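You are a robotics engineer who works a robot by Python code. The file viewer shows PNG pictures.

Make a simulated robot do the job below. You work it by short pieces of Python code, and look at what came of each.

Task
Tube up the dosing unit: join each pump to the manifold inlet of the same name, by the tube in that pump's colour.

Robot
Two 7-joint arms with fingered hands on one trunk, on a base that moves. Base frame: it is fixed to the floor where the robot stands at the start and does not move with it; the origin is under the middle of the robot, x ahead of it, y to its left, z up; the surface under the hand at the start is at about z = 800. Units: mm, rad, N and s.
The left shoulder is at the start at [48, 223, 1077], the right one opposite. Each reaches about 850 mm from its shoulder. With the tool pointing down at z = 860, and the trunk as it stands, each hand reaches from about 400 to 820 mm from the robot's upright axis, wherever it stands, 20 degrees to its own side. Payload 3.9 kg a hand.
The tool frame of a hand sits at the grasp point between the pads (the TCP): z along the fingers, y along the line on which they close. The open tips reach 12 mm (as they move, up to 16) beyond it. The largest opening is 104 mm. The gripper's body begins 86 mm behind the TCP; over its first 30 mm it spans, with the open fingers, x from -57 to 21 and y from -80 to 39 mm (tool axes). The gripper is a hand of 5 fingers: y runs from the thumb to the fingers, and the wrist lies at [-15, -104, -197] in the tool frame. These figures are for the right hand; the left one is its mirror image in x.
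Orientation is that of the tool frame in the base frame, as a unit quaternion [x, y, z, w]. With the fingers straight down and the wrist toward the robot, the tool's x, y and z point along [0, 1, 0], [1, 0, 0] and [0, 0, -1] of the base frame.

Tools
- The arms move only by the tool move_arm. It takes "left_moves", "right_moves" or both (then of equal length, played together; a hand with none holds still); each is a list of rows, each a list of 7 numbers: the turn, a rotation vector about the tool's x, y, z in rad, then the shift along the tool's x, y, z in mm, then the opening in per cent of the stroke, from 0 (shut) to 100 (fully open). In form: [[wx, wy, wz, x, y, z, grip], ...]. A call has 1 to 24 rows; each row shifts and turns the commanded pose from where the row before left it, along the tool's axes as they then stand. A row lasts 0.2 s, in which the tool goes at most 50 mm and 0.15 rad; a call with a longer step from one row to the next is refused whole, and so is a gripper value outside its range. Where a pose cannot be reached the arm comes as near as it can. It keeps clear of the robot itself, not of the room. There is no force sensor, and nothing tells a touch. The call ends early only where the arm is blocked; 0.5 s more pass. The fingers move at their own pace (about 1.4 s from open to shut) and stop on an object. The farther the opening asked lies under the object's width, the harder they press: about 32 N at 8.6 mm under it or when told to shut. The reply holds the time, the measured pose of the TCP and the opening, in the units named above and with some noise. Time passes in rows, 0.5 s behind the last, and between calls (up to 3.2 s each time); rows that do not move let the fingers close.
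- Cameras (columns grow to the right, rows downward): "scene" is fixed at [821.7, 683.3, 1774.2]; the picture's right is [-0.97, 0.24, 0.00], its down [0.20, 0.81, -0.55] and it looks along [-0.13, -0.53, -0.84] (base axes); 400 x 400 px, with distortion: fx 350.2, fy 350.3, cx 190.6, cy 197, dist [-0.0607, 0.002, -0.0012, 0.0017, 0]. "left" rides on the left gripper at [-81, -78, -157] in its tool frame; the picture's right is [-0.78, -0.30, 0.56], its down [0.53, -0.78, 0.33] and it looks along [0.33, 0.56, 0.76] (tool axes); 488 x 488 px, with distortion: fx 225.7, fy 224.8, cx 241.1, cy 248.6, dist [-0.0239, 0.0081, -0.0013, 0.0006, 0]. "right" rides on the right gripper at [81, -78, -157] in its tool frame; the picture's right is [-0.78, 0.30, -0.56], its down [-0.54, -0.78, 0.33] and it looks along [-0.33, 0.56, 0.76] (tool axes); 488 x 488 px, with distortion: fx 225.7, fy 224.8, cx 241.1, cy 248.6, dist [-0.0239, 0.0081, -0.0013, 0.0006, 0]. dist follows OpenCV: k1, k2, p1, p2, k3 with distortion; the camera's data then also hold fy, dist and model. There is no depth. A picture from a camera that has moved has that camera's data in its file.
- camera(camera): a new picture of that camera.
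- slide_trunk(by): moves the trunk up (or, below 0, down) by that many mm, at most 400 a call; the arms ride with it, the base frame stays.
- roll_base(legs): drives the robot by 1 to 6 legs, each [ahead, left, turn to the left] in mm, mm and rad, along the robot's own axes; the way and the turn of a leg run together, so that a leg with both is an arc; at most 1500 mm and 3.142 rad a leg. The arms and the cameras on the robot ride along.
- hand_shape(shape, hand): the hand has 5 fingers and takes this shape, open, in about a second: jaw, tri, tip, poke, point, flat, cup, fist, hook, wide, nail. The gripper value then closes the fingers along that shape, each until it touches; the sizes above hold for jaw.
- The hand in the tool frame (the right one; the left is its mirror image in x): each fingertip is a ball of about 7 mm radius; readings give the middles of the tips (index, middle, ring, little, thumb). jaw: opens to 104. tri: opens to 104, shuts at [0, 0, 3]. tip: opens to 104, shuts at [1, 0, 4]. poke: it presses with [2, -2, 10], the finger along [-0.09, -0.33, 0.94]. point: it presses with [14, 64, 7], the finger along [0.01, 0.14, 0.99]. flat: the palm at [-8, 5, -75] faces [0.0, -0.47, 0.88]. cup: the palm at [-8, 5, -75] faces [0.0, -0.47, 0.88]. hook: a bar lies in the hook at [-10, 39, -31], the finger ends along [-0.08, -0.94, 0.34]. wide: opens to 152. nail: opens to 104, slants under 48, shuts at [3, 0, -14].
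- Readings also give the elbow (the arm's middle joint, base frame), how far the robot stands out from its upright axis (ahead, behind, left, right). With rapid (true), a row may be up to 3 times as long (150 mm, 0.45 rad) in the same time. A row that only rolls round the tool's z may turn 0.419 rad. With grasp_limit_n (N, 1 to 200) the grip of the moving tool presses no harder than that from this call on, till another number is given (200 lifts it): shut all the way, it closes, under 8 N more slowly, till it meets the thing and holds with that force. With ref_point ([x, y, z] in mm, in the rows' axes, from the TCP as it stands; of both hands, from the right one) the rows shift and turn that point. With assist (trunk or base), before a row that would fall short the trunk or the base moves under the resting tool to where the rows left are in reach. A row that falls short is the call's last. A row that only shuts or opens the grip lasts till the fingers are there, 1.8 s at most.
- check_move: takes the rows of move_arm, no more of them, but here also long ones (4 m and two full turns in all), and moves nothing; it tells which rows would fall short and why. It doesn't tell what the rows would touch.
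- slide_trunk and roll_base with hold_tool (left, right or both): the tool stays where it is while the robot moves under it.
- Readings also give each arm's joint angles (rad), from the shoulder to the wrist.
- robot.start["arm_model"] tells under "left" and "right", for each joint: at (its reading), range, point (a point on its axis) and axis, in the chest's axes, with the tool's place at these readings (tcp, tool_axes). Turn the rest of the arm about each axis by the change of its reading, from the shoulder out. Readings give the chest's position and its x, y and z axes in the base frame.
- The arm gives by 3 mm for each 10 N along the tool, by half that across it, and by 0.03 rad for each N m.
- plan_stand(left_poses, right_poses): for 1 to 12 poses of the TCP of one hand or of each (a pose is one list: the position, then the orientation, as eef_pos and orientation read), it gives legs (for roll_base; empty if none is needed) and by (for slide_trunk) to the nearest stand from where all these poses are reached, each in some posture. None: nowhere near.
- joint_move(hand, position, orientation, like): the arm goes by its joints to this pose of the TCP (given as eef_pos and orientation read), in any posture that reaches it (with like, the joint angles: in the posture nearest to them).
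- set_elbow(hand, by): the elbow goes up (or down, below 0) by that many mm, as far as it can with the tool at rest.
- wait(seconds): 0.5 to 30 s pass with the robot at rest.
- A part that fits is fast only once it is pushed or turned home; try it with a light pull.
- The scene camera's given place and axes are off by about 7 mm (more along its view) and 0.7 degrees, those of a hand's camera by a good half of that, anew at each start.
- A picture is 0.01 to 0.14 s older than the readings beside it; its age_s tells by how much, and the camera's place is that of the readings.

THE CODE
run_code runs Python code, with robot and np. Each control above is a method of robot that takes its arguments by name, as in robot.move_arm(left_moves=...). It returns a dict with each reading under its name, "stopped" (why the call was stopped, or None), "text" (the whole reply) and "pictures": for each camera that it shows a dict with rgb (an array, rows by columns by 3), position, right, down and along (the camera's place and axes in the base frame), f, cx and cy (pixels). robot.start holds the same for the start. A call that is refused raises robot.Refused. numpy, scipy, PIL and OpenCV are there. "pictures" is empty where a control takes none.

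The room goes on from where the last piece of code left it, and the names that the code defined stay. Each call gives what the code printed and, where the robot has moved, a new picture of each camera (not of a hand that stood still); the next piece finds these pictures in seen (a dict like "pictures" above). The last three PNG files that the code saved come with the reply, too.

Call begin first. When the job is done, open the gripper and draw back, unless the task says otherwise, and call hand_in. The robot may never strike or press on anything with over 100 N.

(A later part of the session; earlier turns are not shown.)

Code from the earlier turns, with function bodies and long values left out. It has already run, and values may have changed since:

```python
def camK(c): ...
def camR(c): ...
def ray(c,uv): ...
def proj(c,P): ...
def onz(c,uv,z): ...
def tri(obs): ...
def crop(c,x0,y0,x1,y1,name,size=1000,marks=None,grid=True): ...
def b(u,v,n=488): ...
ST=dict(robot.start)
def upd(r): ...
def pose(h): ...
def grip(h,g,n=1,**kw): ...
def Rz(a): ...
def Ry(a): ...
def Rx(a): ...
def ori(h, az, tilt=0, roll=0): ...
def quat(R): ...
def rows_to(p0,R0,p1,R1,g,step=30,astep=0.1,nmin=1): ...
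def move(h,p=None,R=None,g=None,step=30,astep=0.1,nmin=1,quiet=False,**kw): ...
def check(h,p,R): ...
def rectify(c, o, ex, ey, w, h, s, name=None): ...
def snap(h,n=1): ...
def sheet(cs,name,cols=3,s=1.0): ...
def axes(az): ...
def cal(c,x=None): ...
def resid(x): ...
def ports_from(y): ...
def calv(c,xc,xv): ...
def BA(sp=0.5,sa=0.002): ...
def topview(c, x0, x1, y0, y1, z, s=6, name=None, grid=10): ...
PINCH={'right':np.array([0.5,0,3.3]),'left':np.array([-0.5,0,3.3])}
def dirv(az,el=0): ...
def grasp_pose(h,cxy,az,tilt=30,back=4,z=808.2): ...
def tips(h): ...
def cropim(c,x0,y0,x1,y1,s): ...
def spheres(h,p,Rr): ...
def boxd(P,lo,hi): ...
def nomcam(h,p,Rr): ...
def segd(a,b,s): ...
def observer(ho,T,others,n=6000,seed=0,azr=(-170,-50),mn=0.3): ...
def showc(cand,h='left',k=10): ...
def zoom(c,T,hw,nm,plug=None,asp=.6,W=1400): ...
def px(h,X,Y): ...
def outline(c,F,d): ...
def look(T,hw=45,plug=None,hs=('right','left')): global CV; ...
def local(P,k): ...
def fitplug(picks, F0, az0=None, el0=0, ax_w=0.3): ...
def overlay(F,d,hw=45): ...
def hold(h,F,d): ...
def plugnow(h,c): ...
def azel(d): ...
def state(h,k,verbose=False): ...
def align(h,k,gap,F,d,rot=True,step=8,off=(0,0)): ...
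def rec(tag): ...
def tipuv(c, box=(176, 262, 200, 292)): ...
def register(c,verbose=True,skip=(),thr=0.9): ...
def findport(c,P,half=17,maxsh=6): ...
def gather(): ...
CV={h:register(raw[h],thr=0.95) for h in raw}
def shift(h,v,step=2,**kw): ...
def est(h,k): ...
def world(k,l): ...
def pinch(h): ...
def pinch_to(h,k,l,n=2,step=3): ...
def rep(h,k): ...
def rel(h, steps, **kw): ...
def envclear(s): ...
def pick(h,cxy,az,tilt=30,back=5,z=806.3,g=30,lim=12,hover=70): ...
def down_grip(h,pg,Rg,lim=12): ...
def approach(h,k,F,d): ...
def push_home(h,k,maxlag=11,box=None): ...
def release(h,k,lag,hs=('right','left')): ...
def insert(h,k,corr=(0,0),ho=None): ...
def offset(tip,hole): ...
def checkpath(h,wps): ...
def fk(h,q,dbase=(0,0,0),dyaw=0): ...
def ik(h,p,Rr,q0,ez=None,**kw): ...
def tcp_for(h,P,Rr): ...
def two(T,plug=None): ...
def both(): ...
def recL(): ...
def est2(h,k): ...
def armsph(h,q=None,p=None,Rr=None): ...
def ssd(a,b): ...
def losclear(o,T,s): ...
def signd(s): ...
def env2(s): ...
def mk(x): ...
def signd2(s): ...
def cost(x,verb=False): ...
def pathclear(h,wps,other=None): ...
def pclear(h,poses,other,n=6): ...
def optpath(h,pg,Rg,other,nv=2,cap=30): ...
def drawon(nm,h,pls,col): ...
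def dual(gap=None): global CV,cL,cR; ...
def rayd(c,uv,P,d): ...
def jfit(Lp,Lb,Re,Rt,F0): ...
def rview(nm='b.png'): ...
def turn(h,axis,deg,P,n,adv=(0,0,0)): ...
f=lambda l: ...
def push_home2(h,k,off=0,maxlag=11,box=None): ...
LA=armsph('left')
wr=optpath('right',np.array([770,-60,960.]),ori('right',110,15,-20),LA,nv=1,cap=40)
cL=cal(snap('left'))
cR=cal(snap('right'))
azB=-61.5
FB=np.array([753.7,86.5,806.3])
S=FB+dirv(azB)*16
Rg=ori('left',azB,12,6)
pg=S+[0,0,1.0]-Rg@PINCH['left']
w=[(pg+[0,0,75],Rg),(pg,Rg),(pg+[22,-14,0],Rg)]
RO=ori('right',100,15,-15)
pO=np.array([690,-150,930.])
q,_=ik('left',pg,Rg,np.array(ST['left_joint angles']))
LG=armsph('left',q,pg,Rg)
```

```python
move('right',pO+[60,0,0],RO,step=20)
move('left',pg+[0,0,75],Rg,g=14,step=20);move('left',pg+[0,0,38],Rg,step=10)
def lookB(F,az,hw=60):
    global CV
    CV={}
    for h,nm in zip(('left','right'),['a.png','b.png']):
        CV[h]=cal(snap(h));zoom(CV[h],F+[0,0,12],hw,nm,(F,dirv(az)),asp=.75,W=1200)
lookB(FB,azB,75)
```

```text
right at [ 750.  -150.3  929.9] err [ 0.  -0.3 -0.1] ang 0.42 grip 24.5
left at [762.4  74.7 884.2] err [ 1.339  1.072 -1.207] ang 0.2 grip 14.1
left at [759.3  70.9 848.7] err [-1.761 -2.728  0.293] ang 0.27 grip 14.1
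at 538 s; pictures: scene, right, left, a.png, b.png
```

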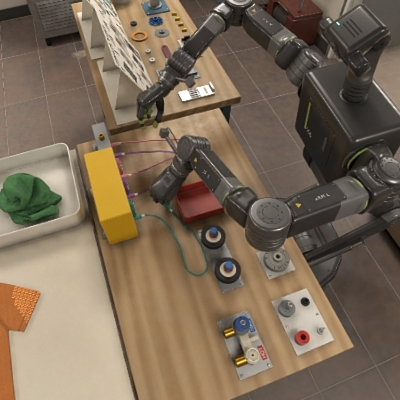

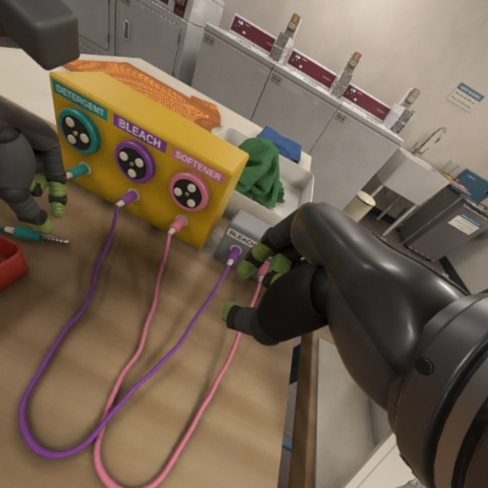

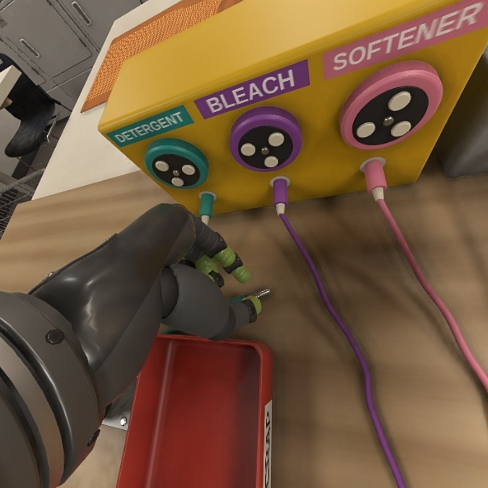

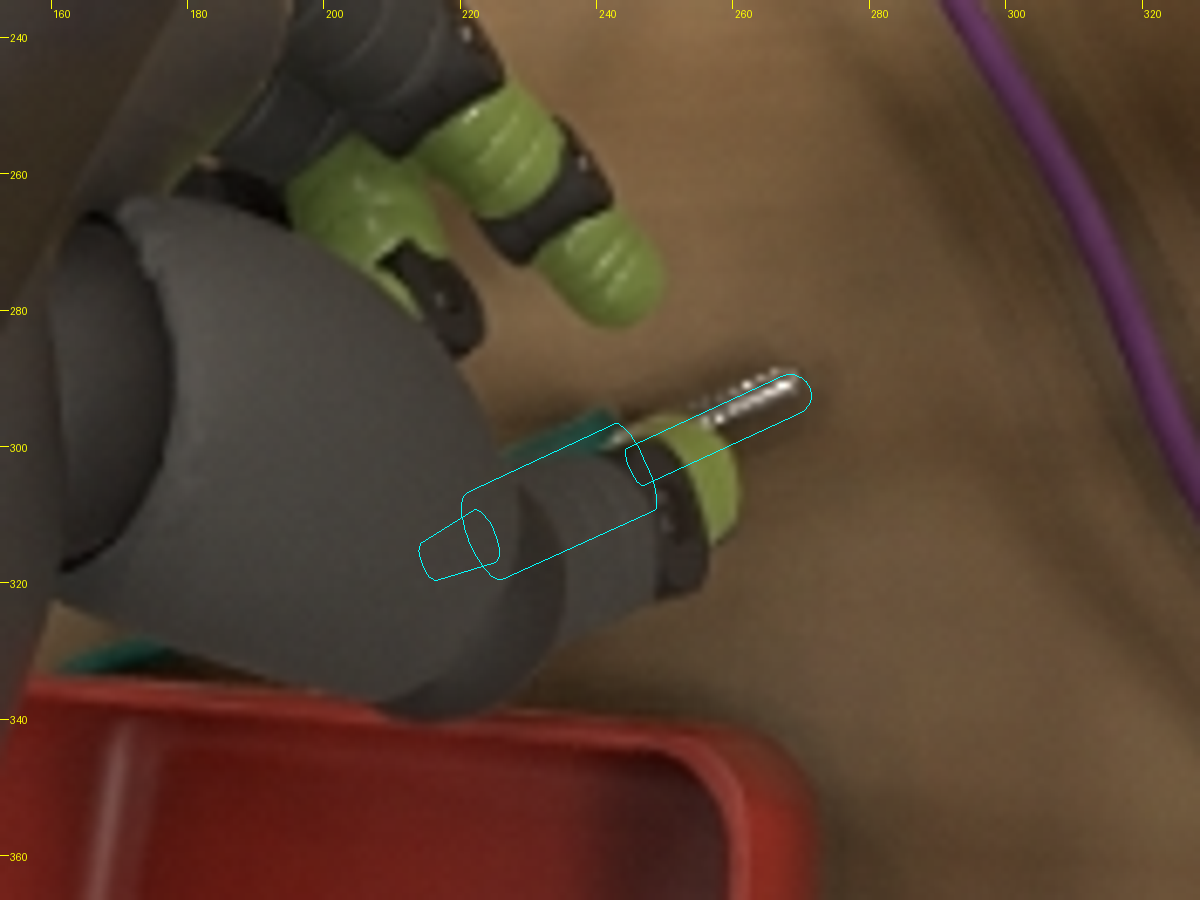

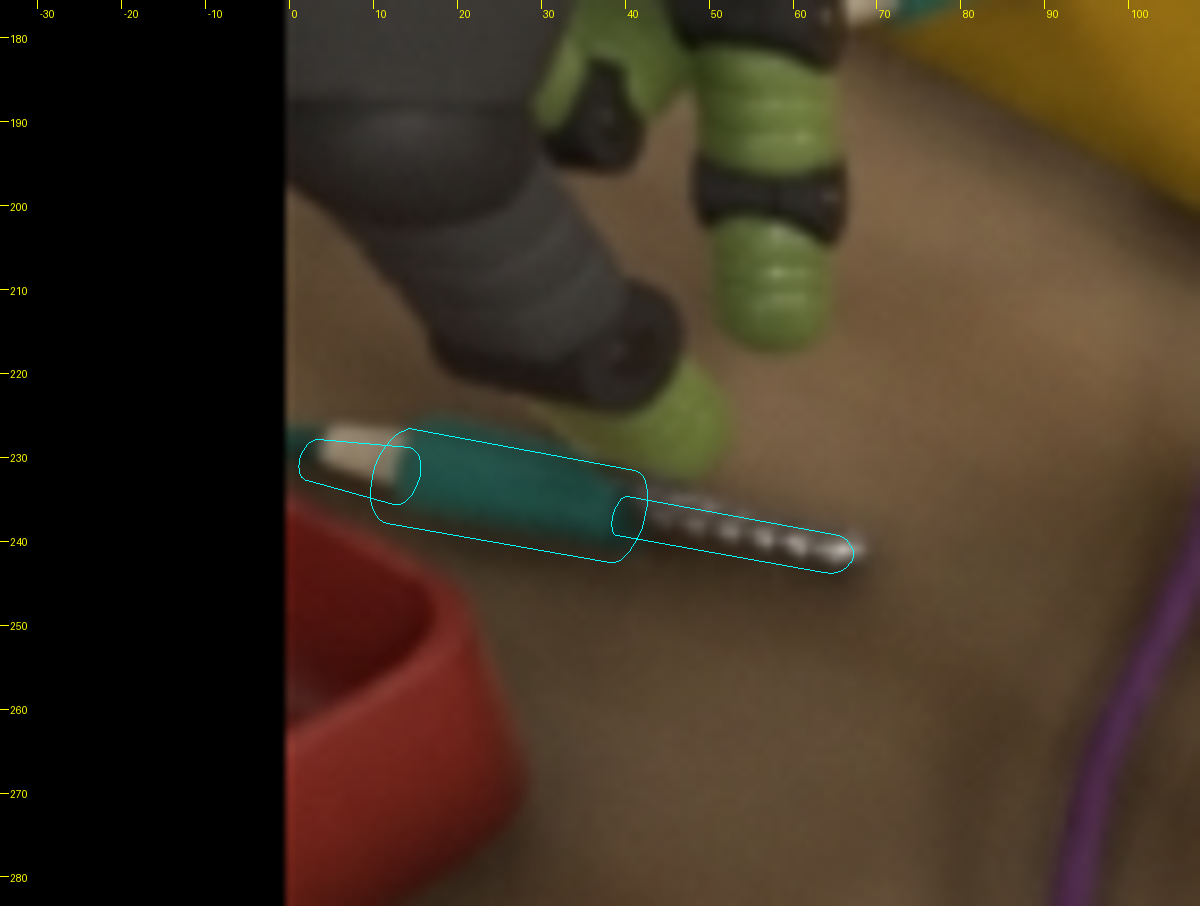

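```python
FB=FB+[1.0,0.9,0];S=FB+dirv(azB)*16;pg=S+[0,0,1.0]-Rg@PINCH['left']
move('left',pg+[1,0,14],Rg,step=6);move('left',pg+[0.5,0,6],Rg,step=3);print(tips('left')[[0,4]].round(1),S)
lookB(FB,azB,75)
```

```text
left at [764.9  77.1 823.8] err [ 1.839  2.572 -0.607] ang 0.35 grip 14.1
left at [761.7  74.6 818. ] err [-0.861  0.072  1.593] ang 0.31 grip 14.1
[[774.   80.5 812.7]
 [747.6  66.1 817.3]] [762.335  73.339 806.3  ]
at 540 s; pictures: scene, left, a.png, b.png
```

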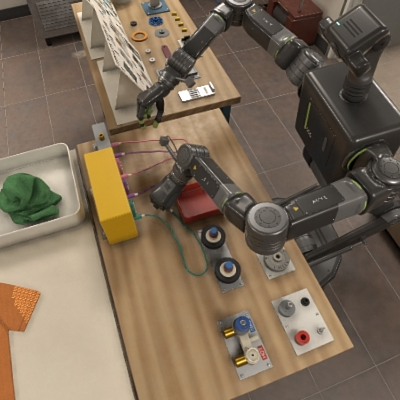

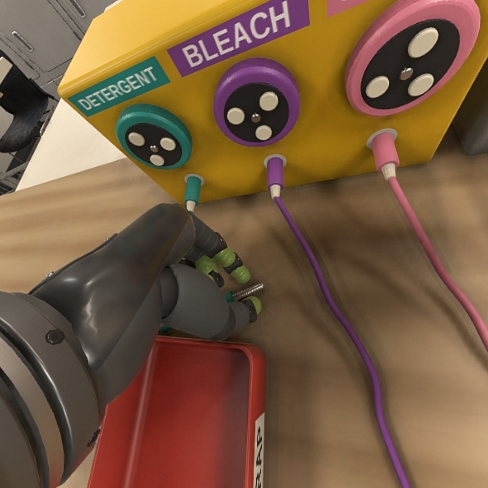

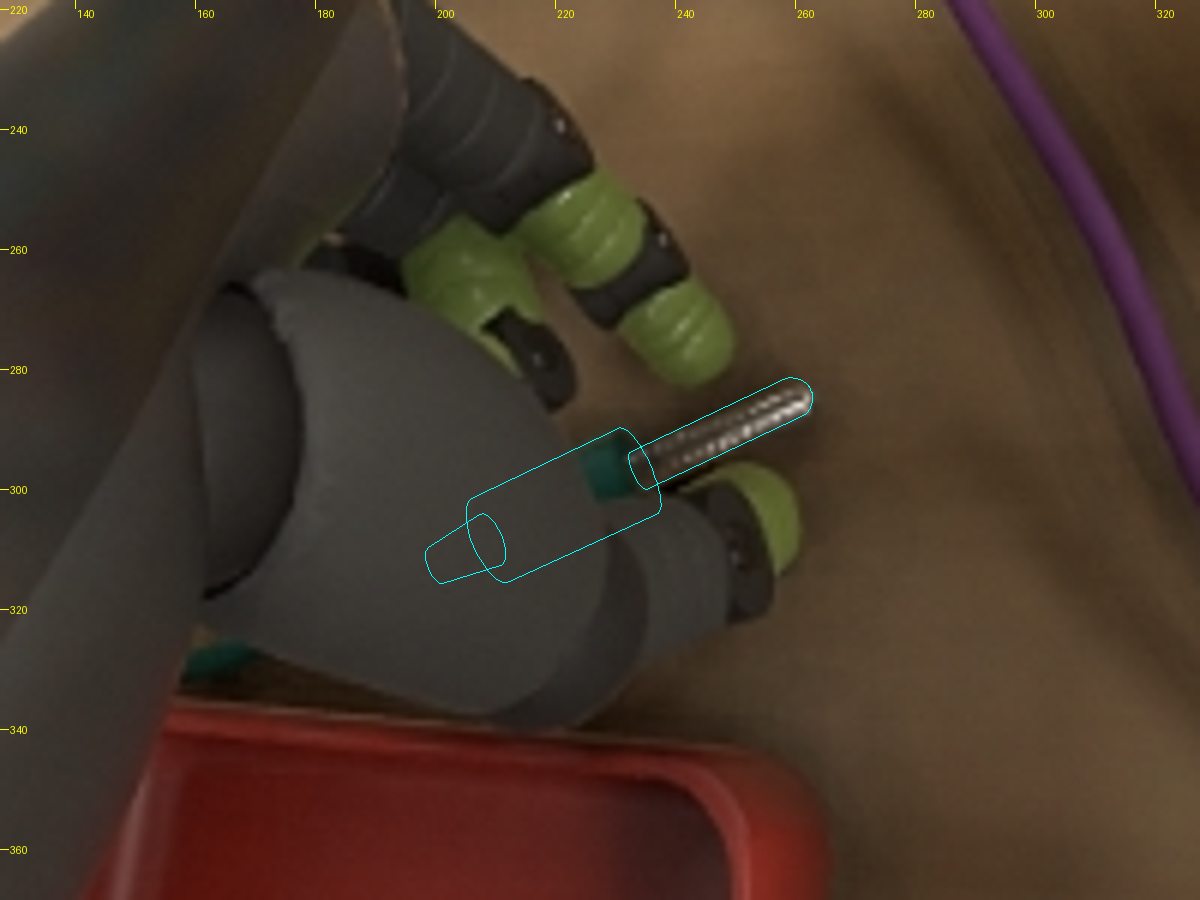

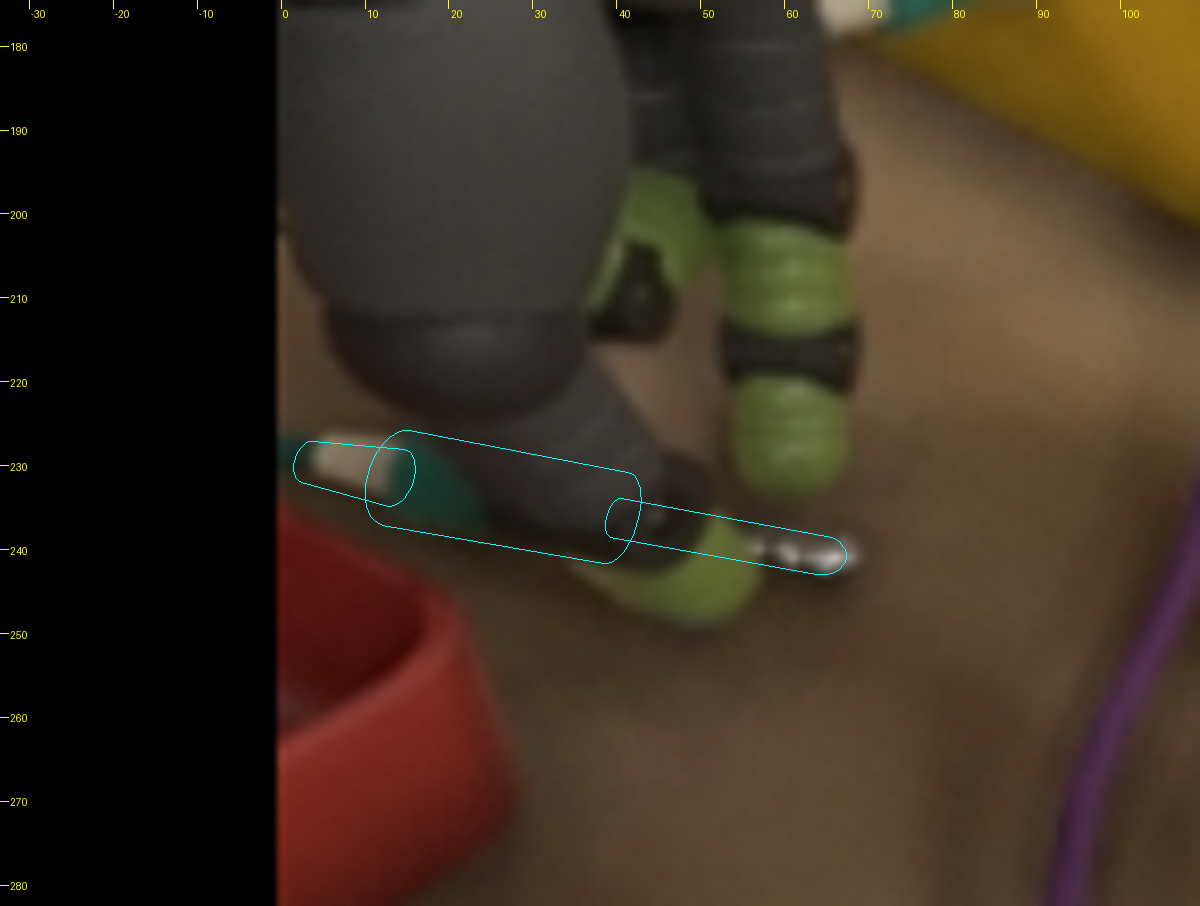

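```python
t=tips('left');shift('left',[2.8,0.8,-(t[0,2]-806.5)],step=2);print(tips('left')[[0,4]].round(1))
grip('left',0,grasp_limit_n=5);upd(robot.wait(seconds=0.5));print(tips('left')[[0,4]].round(1),ST['left_grip_width'])
lookB(FB,azB,75)
```

```text
moved(ahead,left,up) [ 4.7 -0.4 -5.6] turn [ 0.04 -0.16  0.02] grip 14.3
[[778.3  78.5 807.4]
 [752.3  66.1 811.7]]
[[772.4  74.9 807.5]
 [760.   70.4 809.6]] 0.0
at 543 s; pictures: scene, left, a.png, b.png
```

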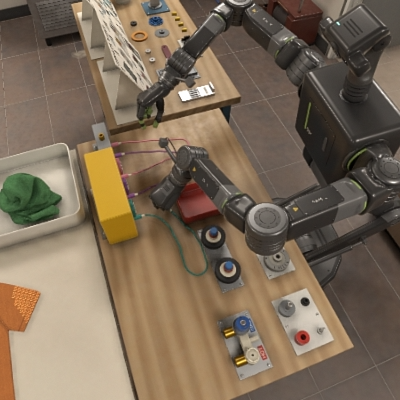

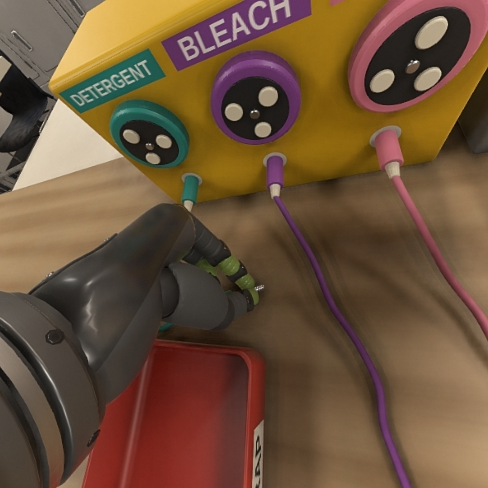

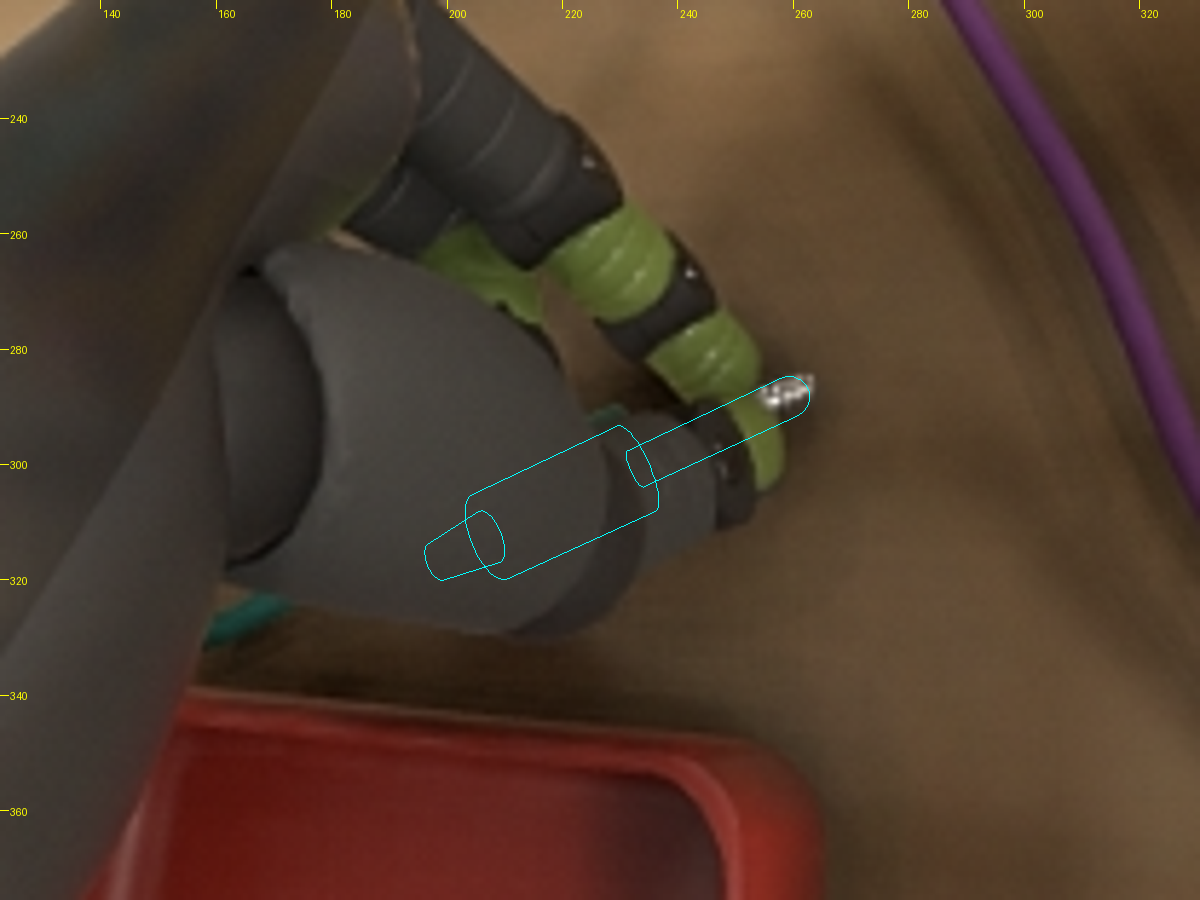

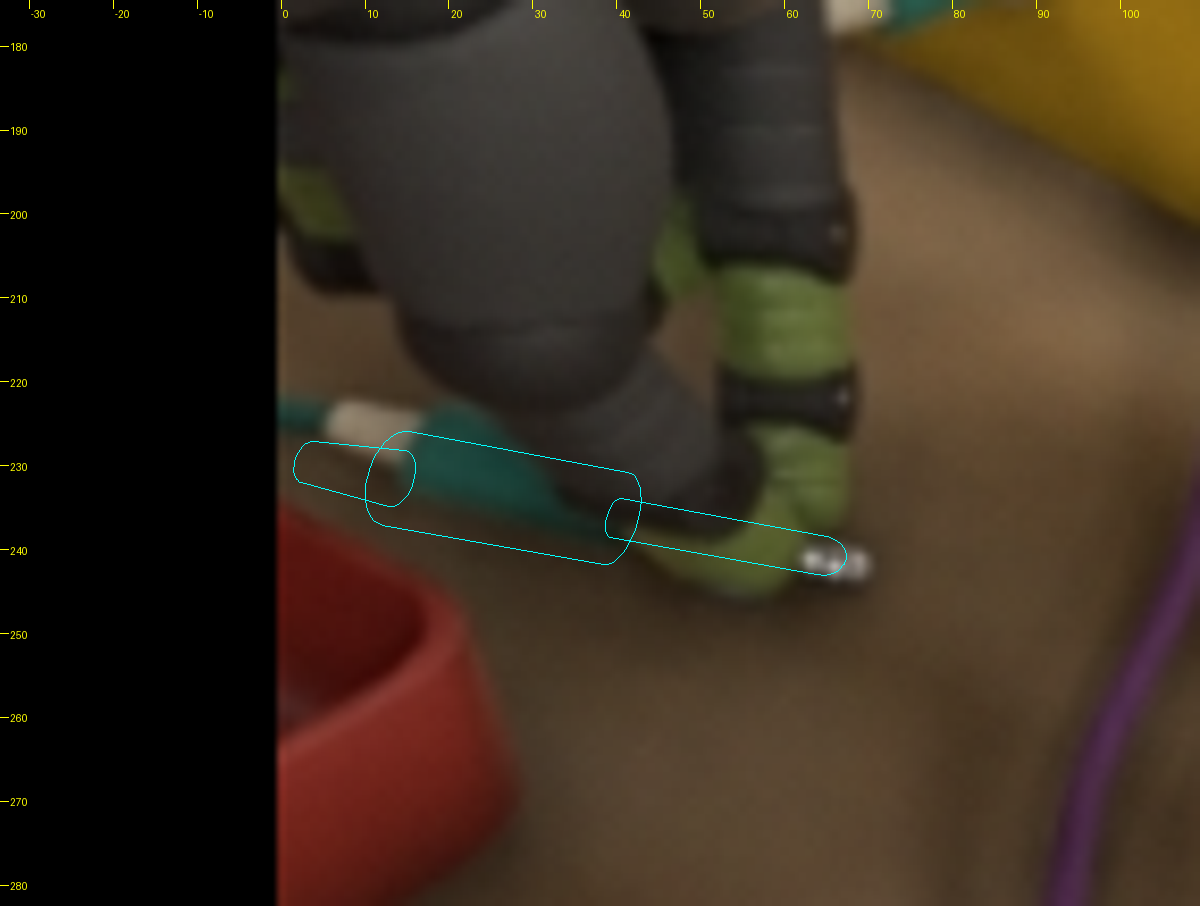

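```python
shift('left',[0,0,-1.0],step=1);shift('left',[20,-14,0],step=2);print(tips('left')[[0,4]].round(1),ST['left_grip_width'])
lookB(FB+[22,-14,0],azB,75)
```

```text
moved(ahead,left,up) [-0.8  0.4  1.2] turn [-0.16 -0.04  0.  ] grip 0.0
  moved(ahead,left,up) [ 18.1 -16.3  -2.3] turn [ 0.12  0.2  -0.02] grip 0.0
[[786.9  58.4 808.7]
 [780.3  56.6 810.4]] 0.0
at 546 s; pictures: scene, left, a.png, b.png
```

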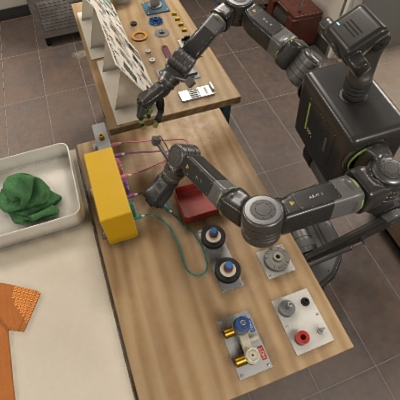

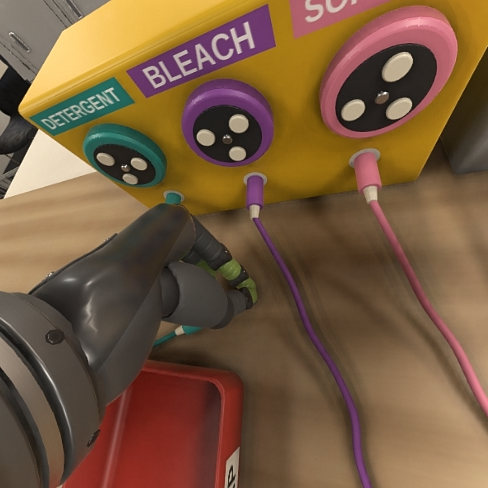

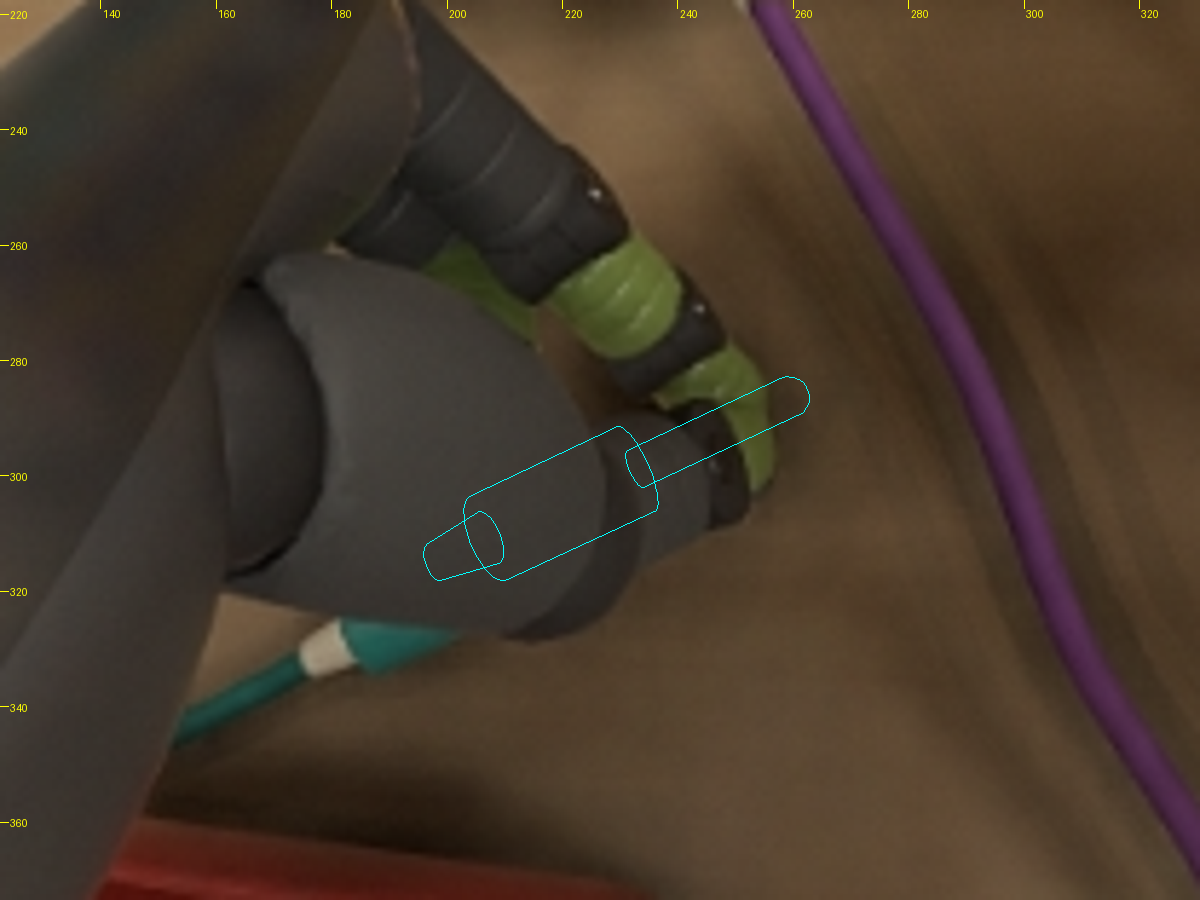

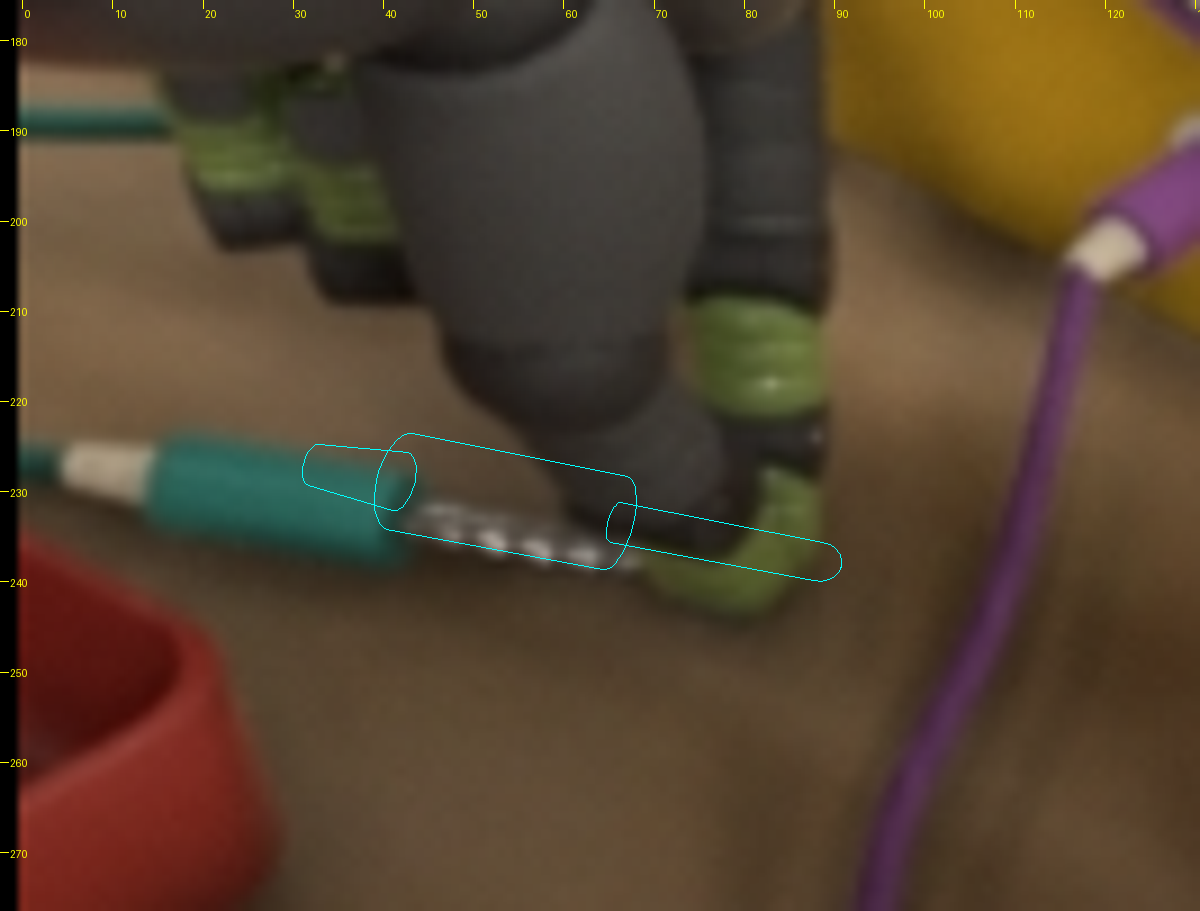

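```python
shift('left',[0,0,16],step=5);grip('left',18);shift('left',[-20,-6,6],step=8)
cL=cal(snap('left'));topview(cL,700,820,20,160,806.3,s=8,name='a.png',grid=10);
```

```text
moved(ahead,left,up) [-0.3 -0.9 14.9] turn [ 0.04 -0.16  0.02] grip 0.0
  moved(ahead,left,up) [-21.   -3.1   4.7] turn [ 0.03 -0.14  0.12] grip 17.8
at 550 s; pictures: scene, left, a.png
```

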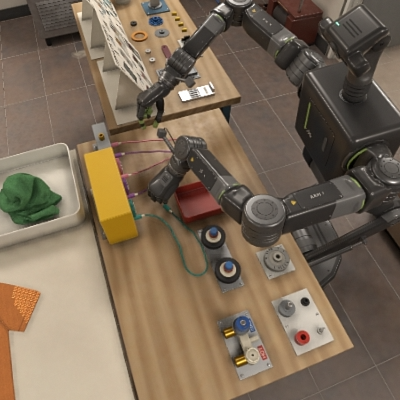

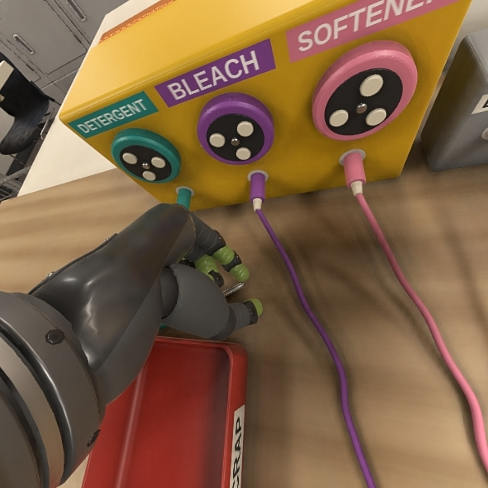

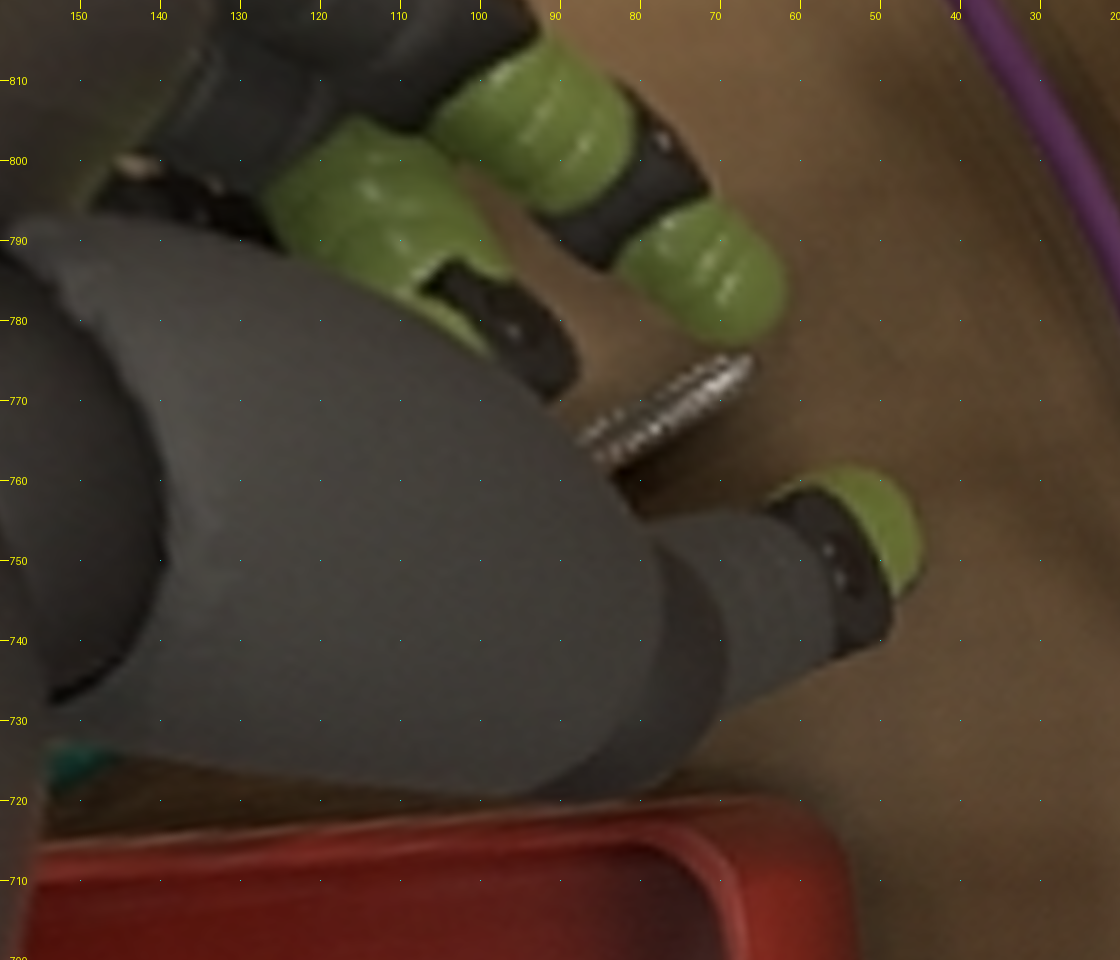

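```python
azB=-60.6;FB=np.array([760.3,91.3,806.3]);S=FB+dirv(azB)*11
Rg=ori('left',-64,10,4);pg=S+dirv(26)*3+[0,0,1.0]-Rg@PINCH['left']
move('left',pg+[0,0,18],Rg,step=6);move('left',pg+[0,0,6],Rg,step=3);t=tips('left');print(t[[0,4]].round(1),S)
shift('left',[0,0,-(t[0,2]-806.8)],step=2);print(tips('left')[[0,4]].round(1))
im=[cropim(snap('left'),170,230,300,360,4)]
shift('left',[11,-1,0],step=2);im.append(cropim(snap('left'),170,230,300,360,4))
shift('left',[9,-2,0],step=2);im.append(cropim(snap('left'),170,230,300,360,4));print(tips('left')[[0,4]].round(1))
sheet(im,'c.png',3)
lookB(FB,azB,75)
```

```text
left at [767.4  83.3 828.4] err [-0.728 -0.786 -0.055] ang 0.46 grip 17.8
left at [768.6  85.  816.4] err [ 0.472  0.914 -0.055] ang 0.22 grip 17.8
[[783.   91.2 811.3]
 [753.7  77.  814.9]] [765.7    81.717 806.3  ]
  moved(ahead,left,up) [-1.3 -0.3 -4.5] turn [0. 0. 0.] grip 17.8
[[781.7  90.8 806.8]
 [752.4  76.6 810.4]]
  moved(ahead,left,up) [13.7 -2.6  2. ] turn [ 0.16  0.04 -0.  ] grip 19.0
  moved(ahead,left,up) [ 8.1 -2.1 -1.4] turn [-0.16 -0.04  0.  ] grip 18.1
[[804.4  87.8 807.4]
 [774.6  73.8 811. ]]
at 557 s; pictures: scene, left, c.png, a.png, b.png
```

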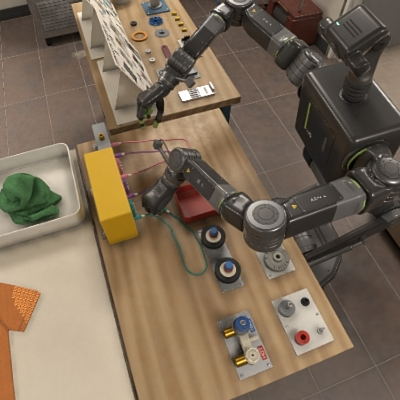

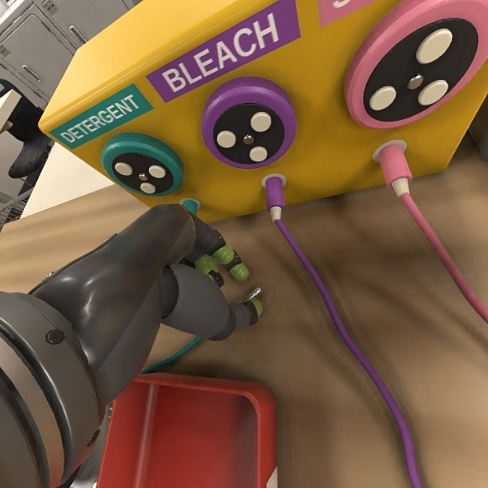

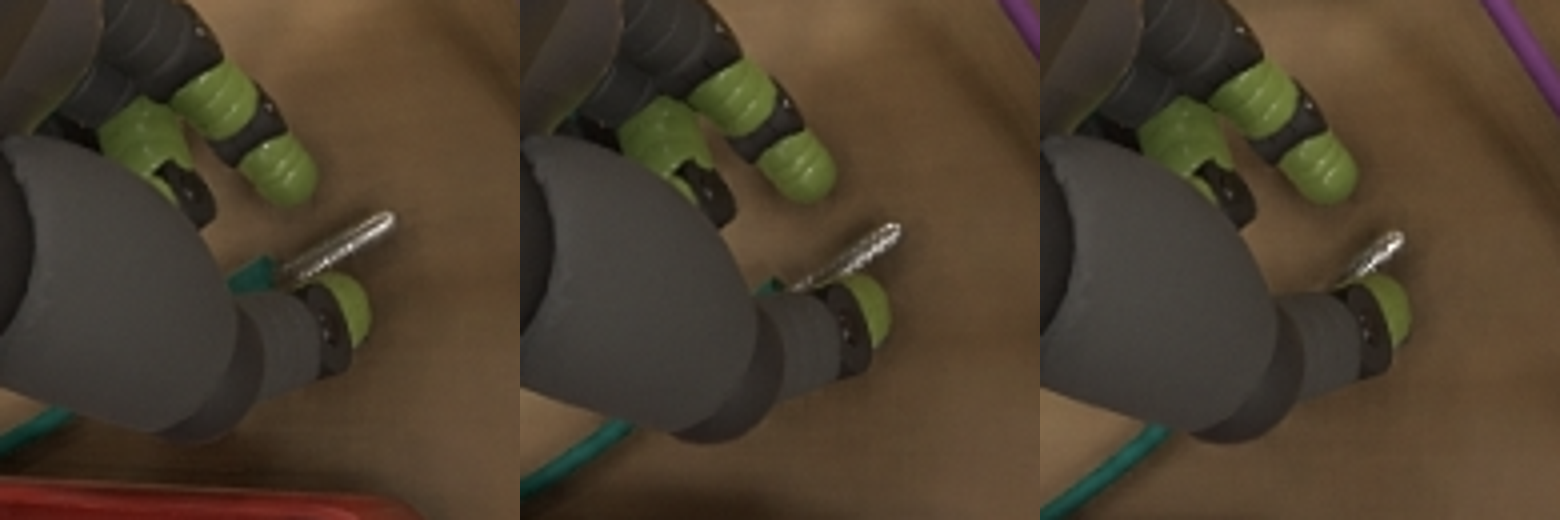

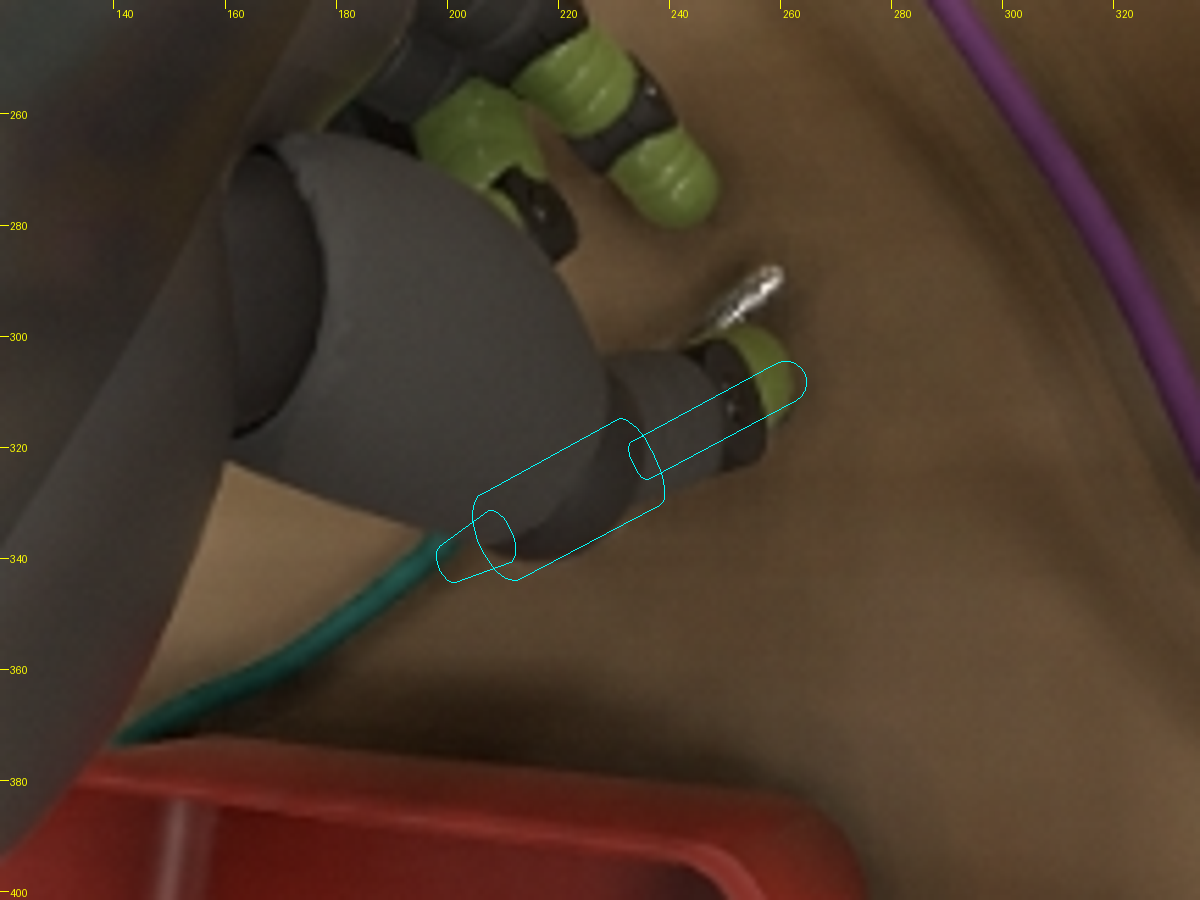

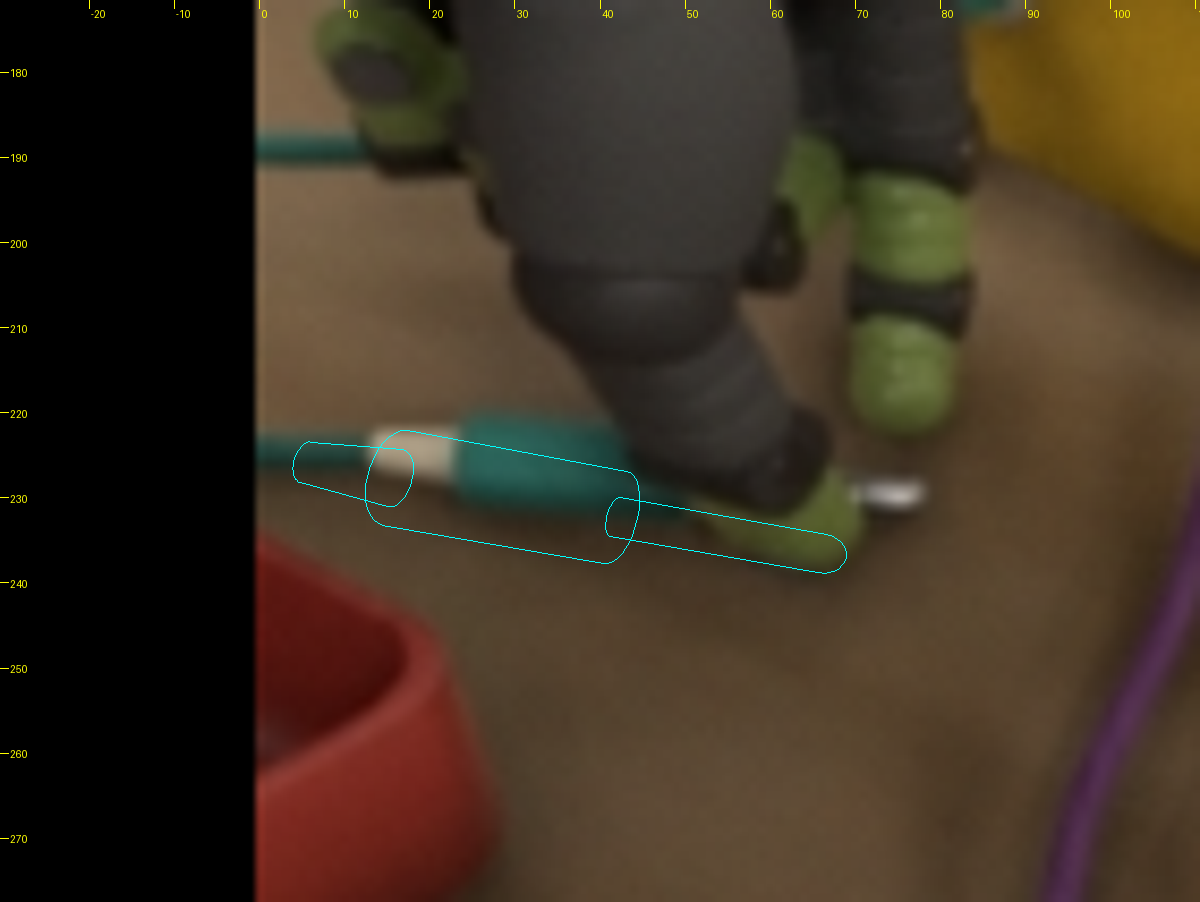

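```python
shift('left',[-2,0,0],step=2);shift('left',[0,0,20],step=5);grip('left',26)
move('left',np.array([738,128,872.]),ori('left',-52,12,0),step=10)
cL=cal(snap('left'));topview(cL,700,850,20,180,806.3,s=7,name='a.png',grid=10);
```

```text
moved(ahead,left,up) [-2.6 -0.2 -0.3] turn [0. 0. 0.] grip 18.1
  moved(ahead,left,up) [-0.7 -0.7 21.3] turn [0. 0. 0.] grip 16.8
left at [739.5 129.4 872.3] err [1.5 1.4 0.3] ang 0.52 grip 24.6
at 561 s; pictures: scene, left, a.png
```

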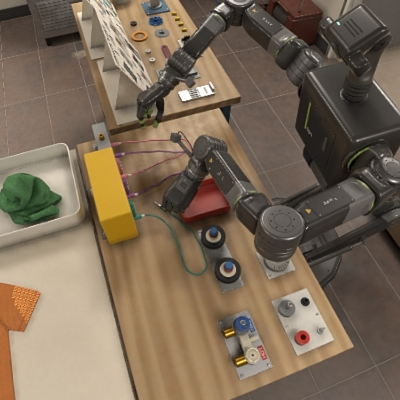

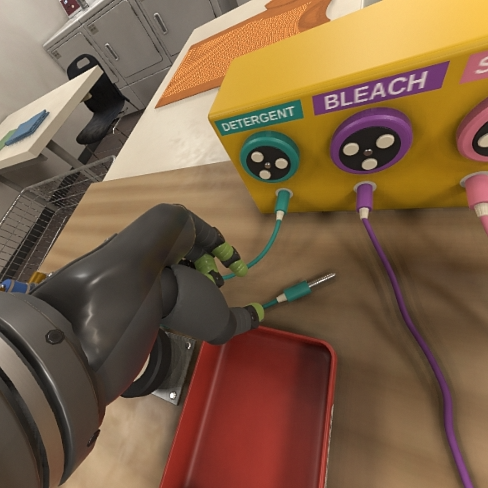

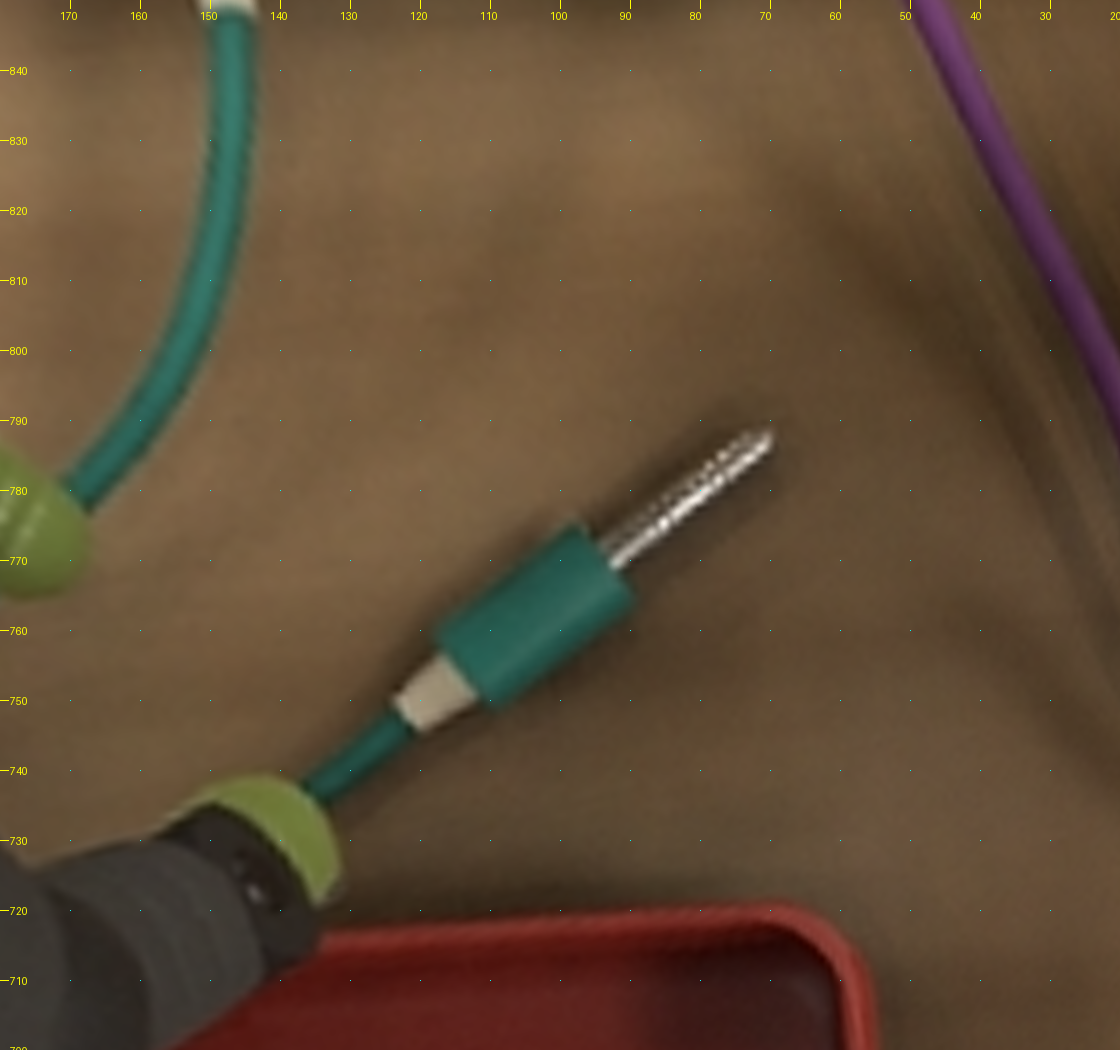

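```python
azB=-51.3;CB=np.array([762,103.6,806.3])
pg,Rg=grasp_pose('left',CB,azB,10,-1,806.0)
move('left',pg+[0,0,45],Rg,g=22,step=10);move('left',pg+[0,0,16],Rg,step=8);move('left',pg+[0,0,6],Rg,step=3);t=tips('left');print(t[[0,4]].round(1))
shift('left',[0,0,-(t[[0,4],2].mean()-806.2)],step=2);print(tips('left')[[0,4]].round(1))
im=[cropim(snap('left'),170,230,300,360,4)]
grip('left',0,grasp_limit_n=6);print(tips('left')[[0,4]].round(1),ST['left_grip_width']);im.append(cropim(snap('left'),170,230,300,360,4))
Pp=pinch('left');R2=Rz(-8)@pose('left')[1]
move('left',Pp+[11,-21,0.5]-R2@PINCH['left'],R2,step=3);print(tips('left')[[0,4]].round(1),ST['left_grip_width']);im.append(cropim(snap('left'),170,230,300,360,4))
sheet(im,'c.png',3)
```

```text
left at [760.5 101.9 853.3] err [-1.459 -1.751 -0.863] ang 0.06 grip 22.2
left at [762.4 104.9 824.1] err [ 0.441  1.249 -1.063] ang 0.17 grip 22.2
left at [763.2 103.4 817.6] err [ 1.241 -0.251  2.437] ang 0.17 grip 22.2
[[778.7 114.4 813.5]
 [749.   91.6 814.5]]
  moved(ahead,left,up) [-0.  -0.2 -5. ] turn [-0.1   0.05 -0.01] grip 25.3
[[778.7 114.2 808.4]
 [749.   91.4 809.5]]
[[773.8 107.7 807.8]
 [750.3  90.5 809.5]] 11.9
left at [773.5  82.2 812.5] err [ 0.377  2.117 -0.1  ] ang 0.51 grip 8.7
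[[783.   86.5 808.3]
 [762.1  73.5 810.2]] 8.7
at 569 s; pictures: scene, left, c.png
```

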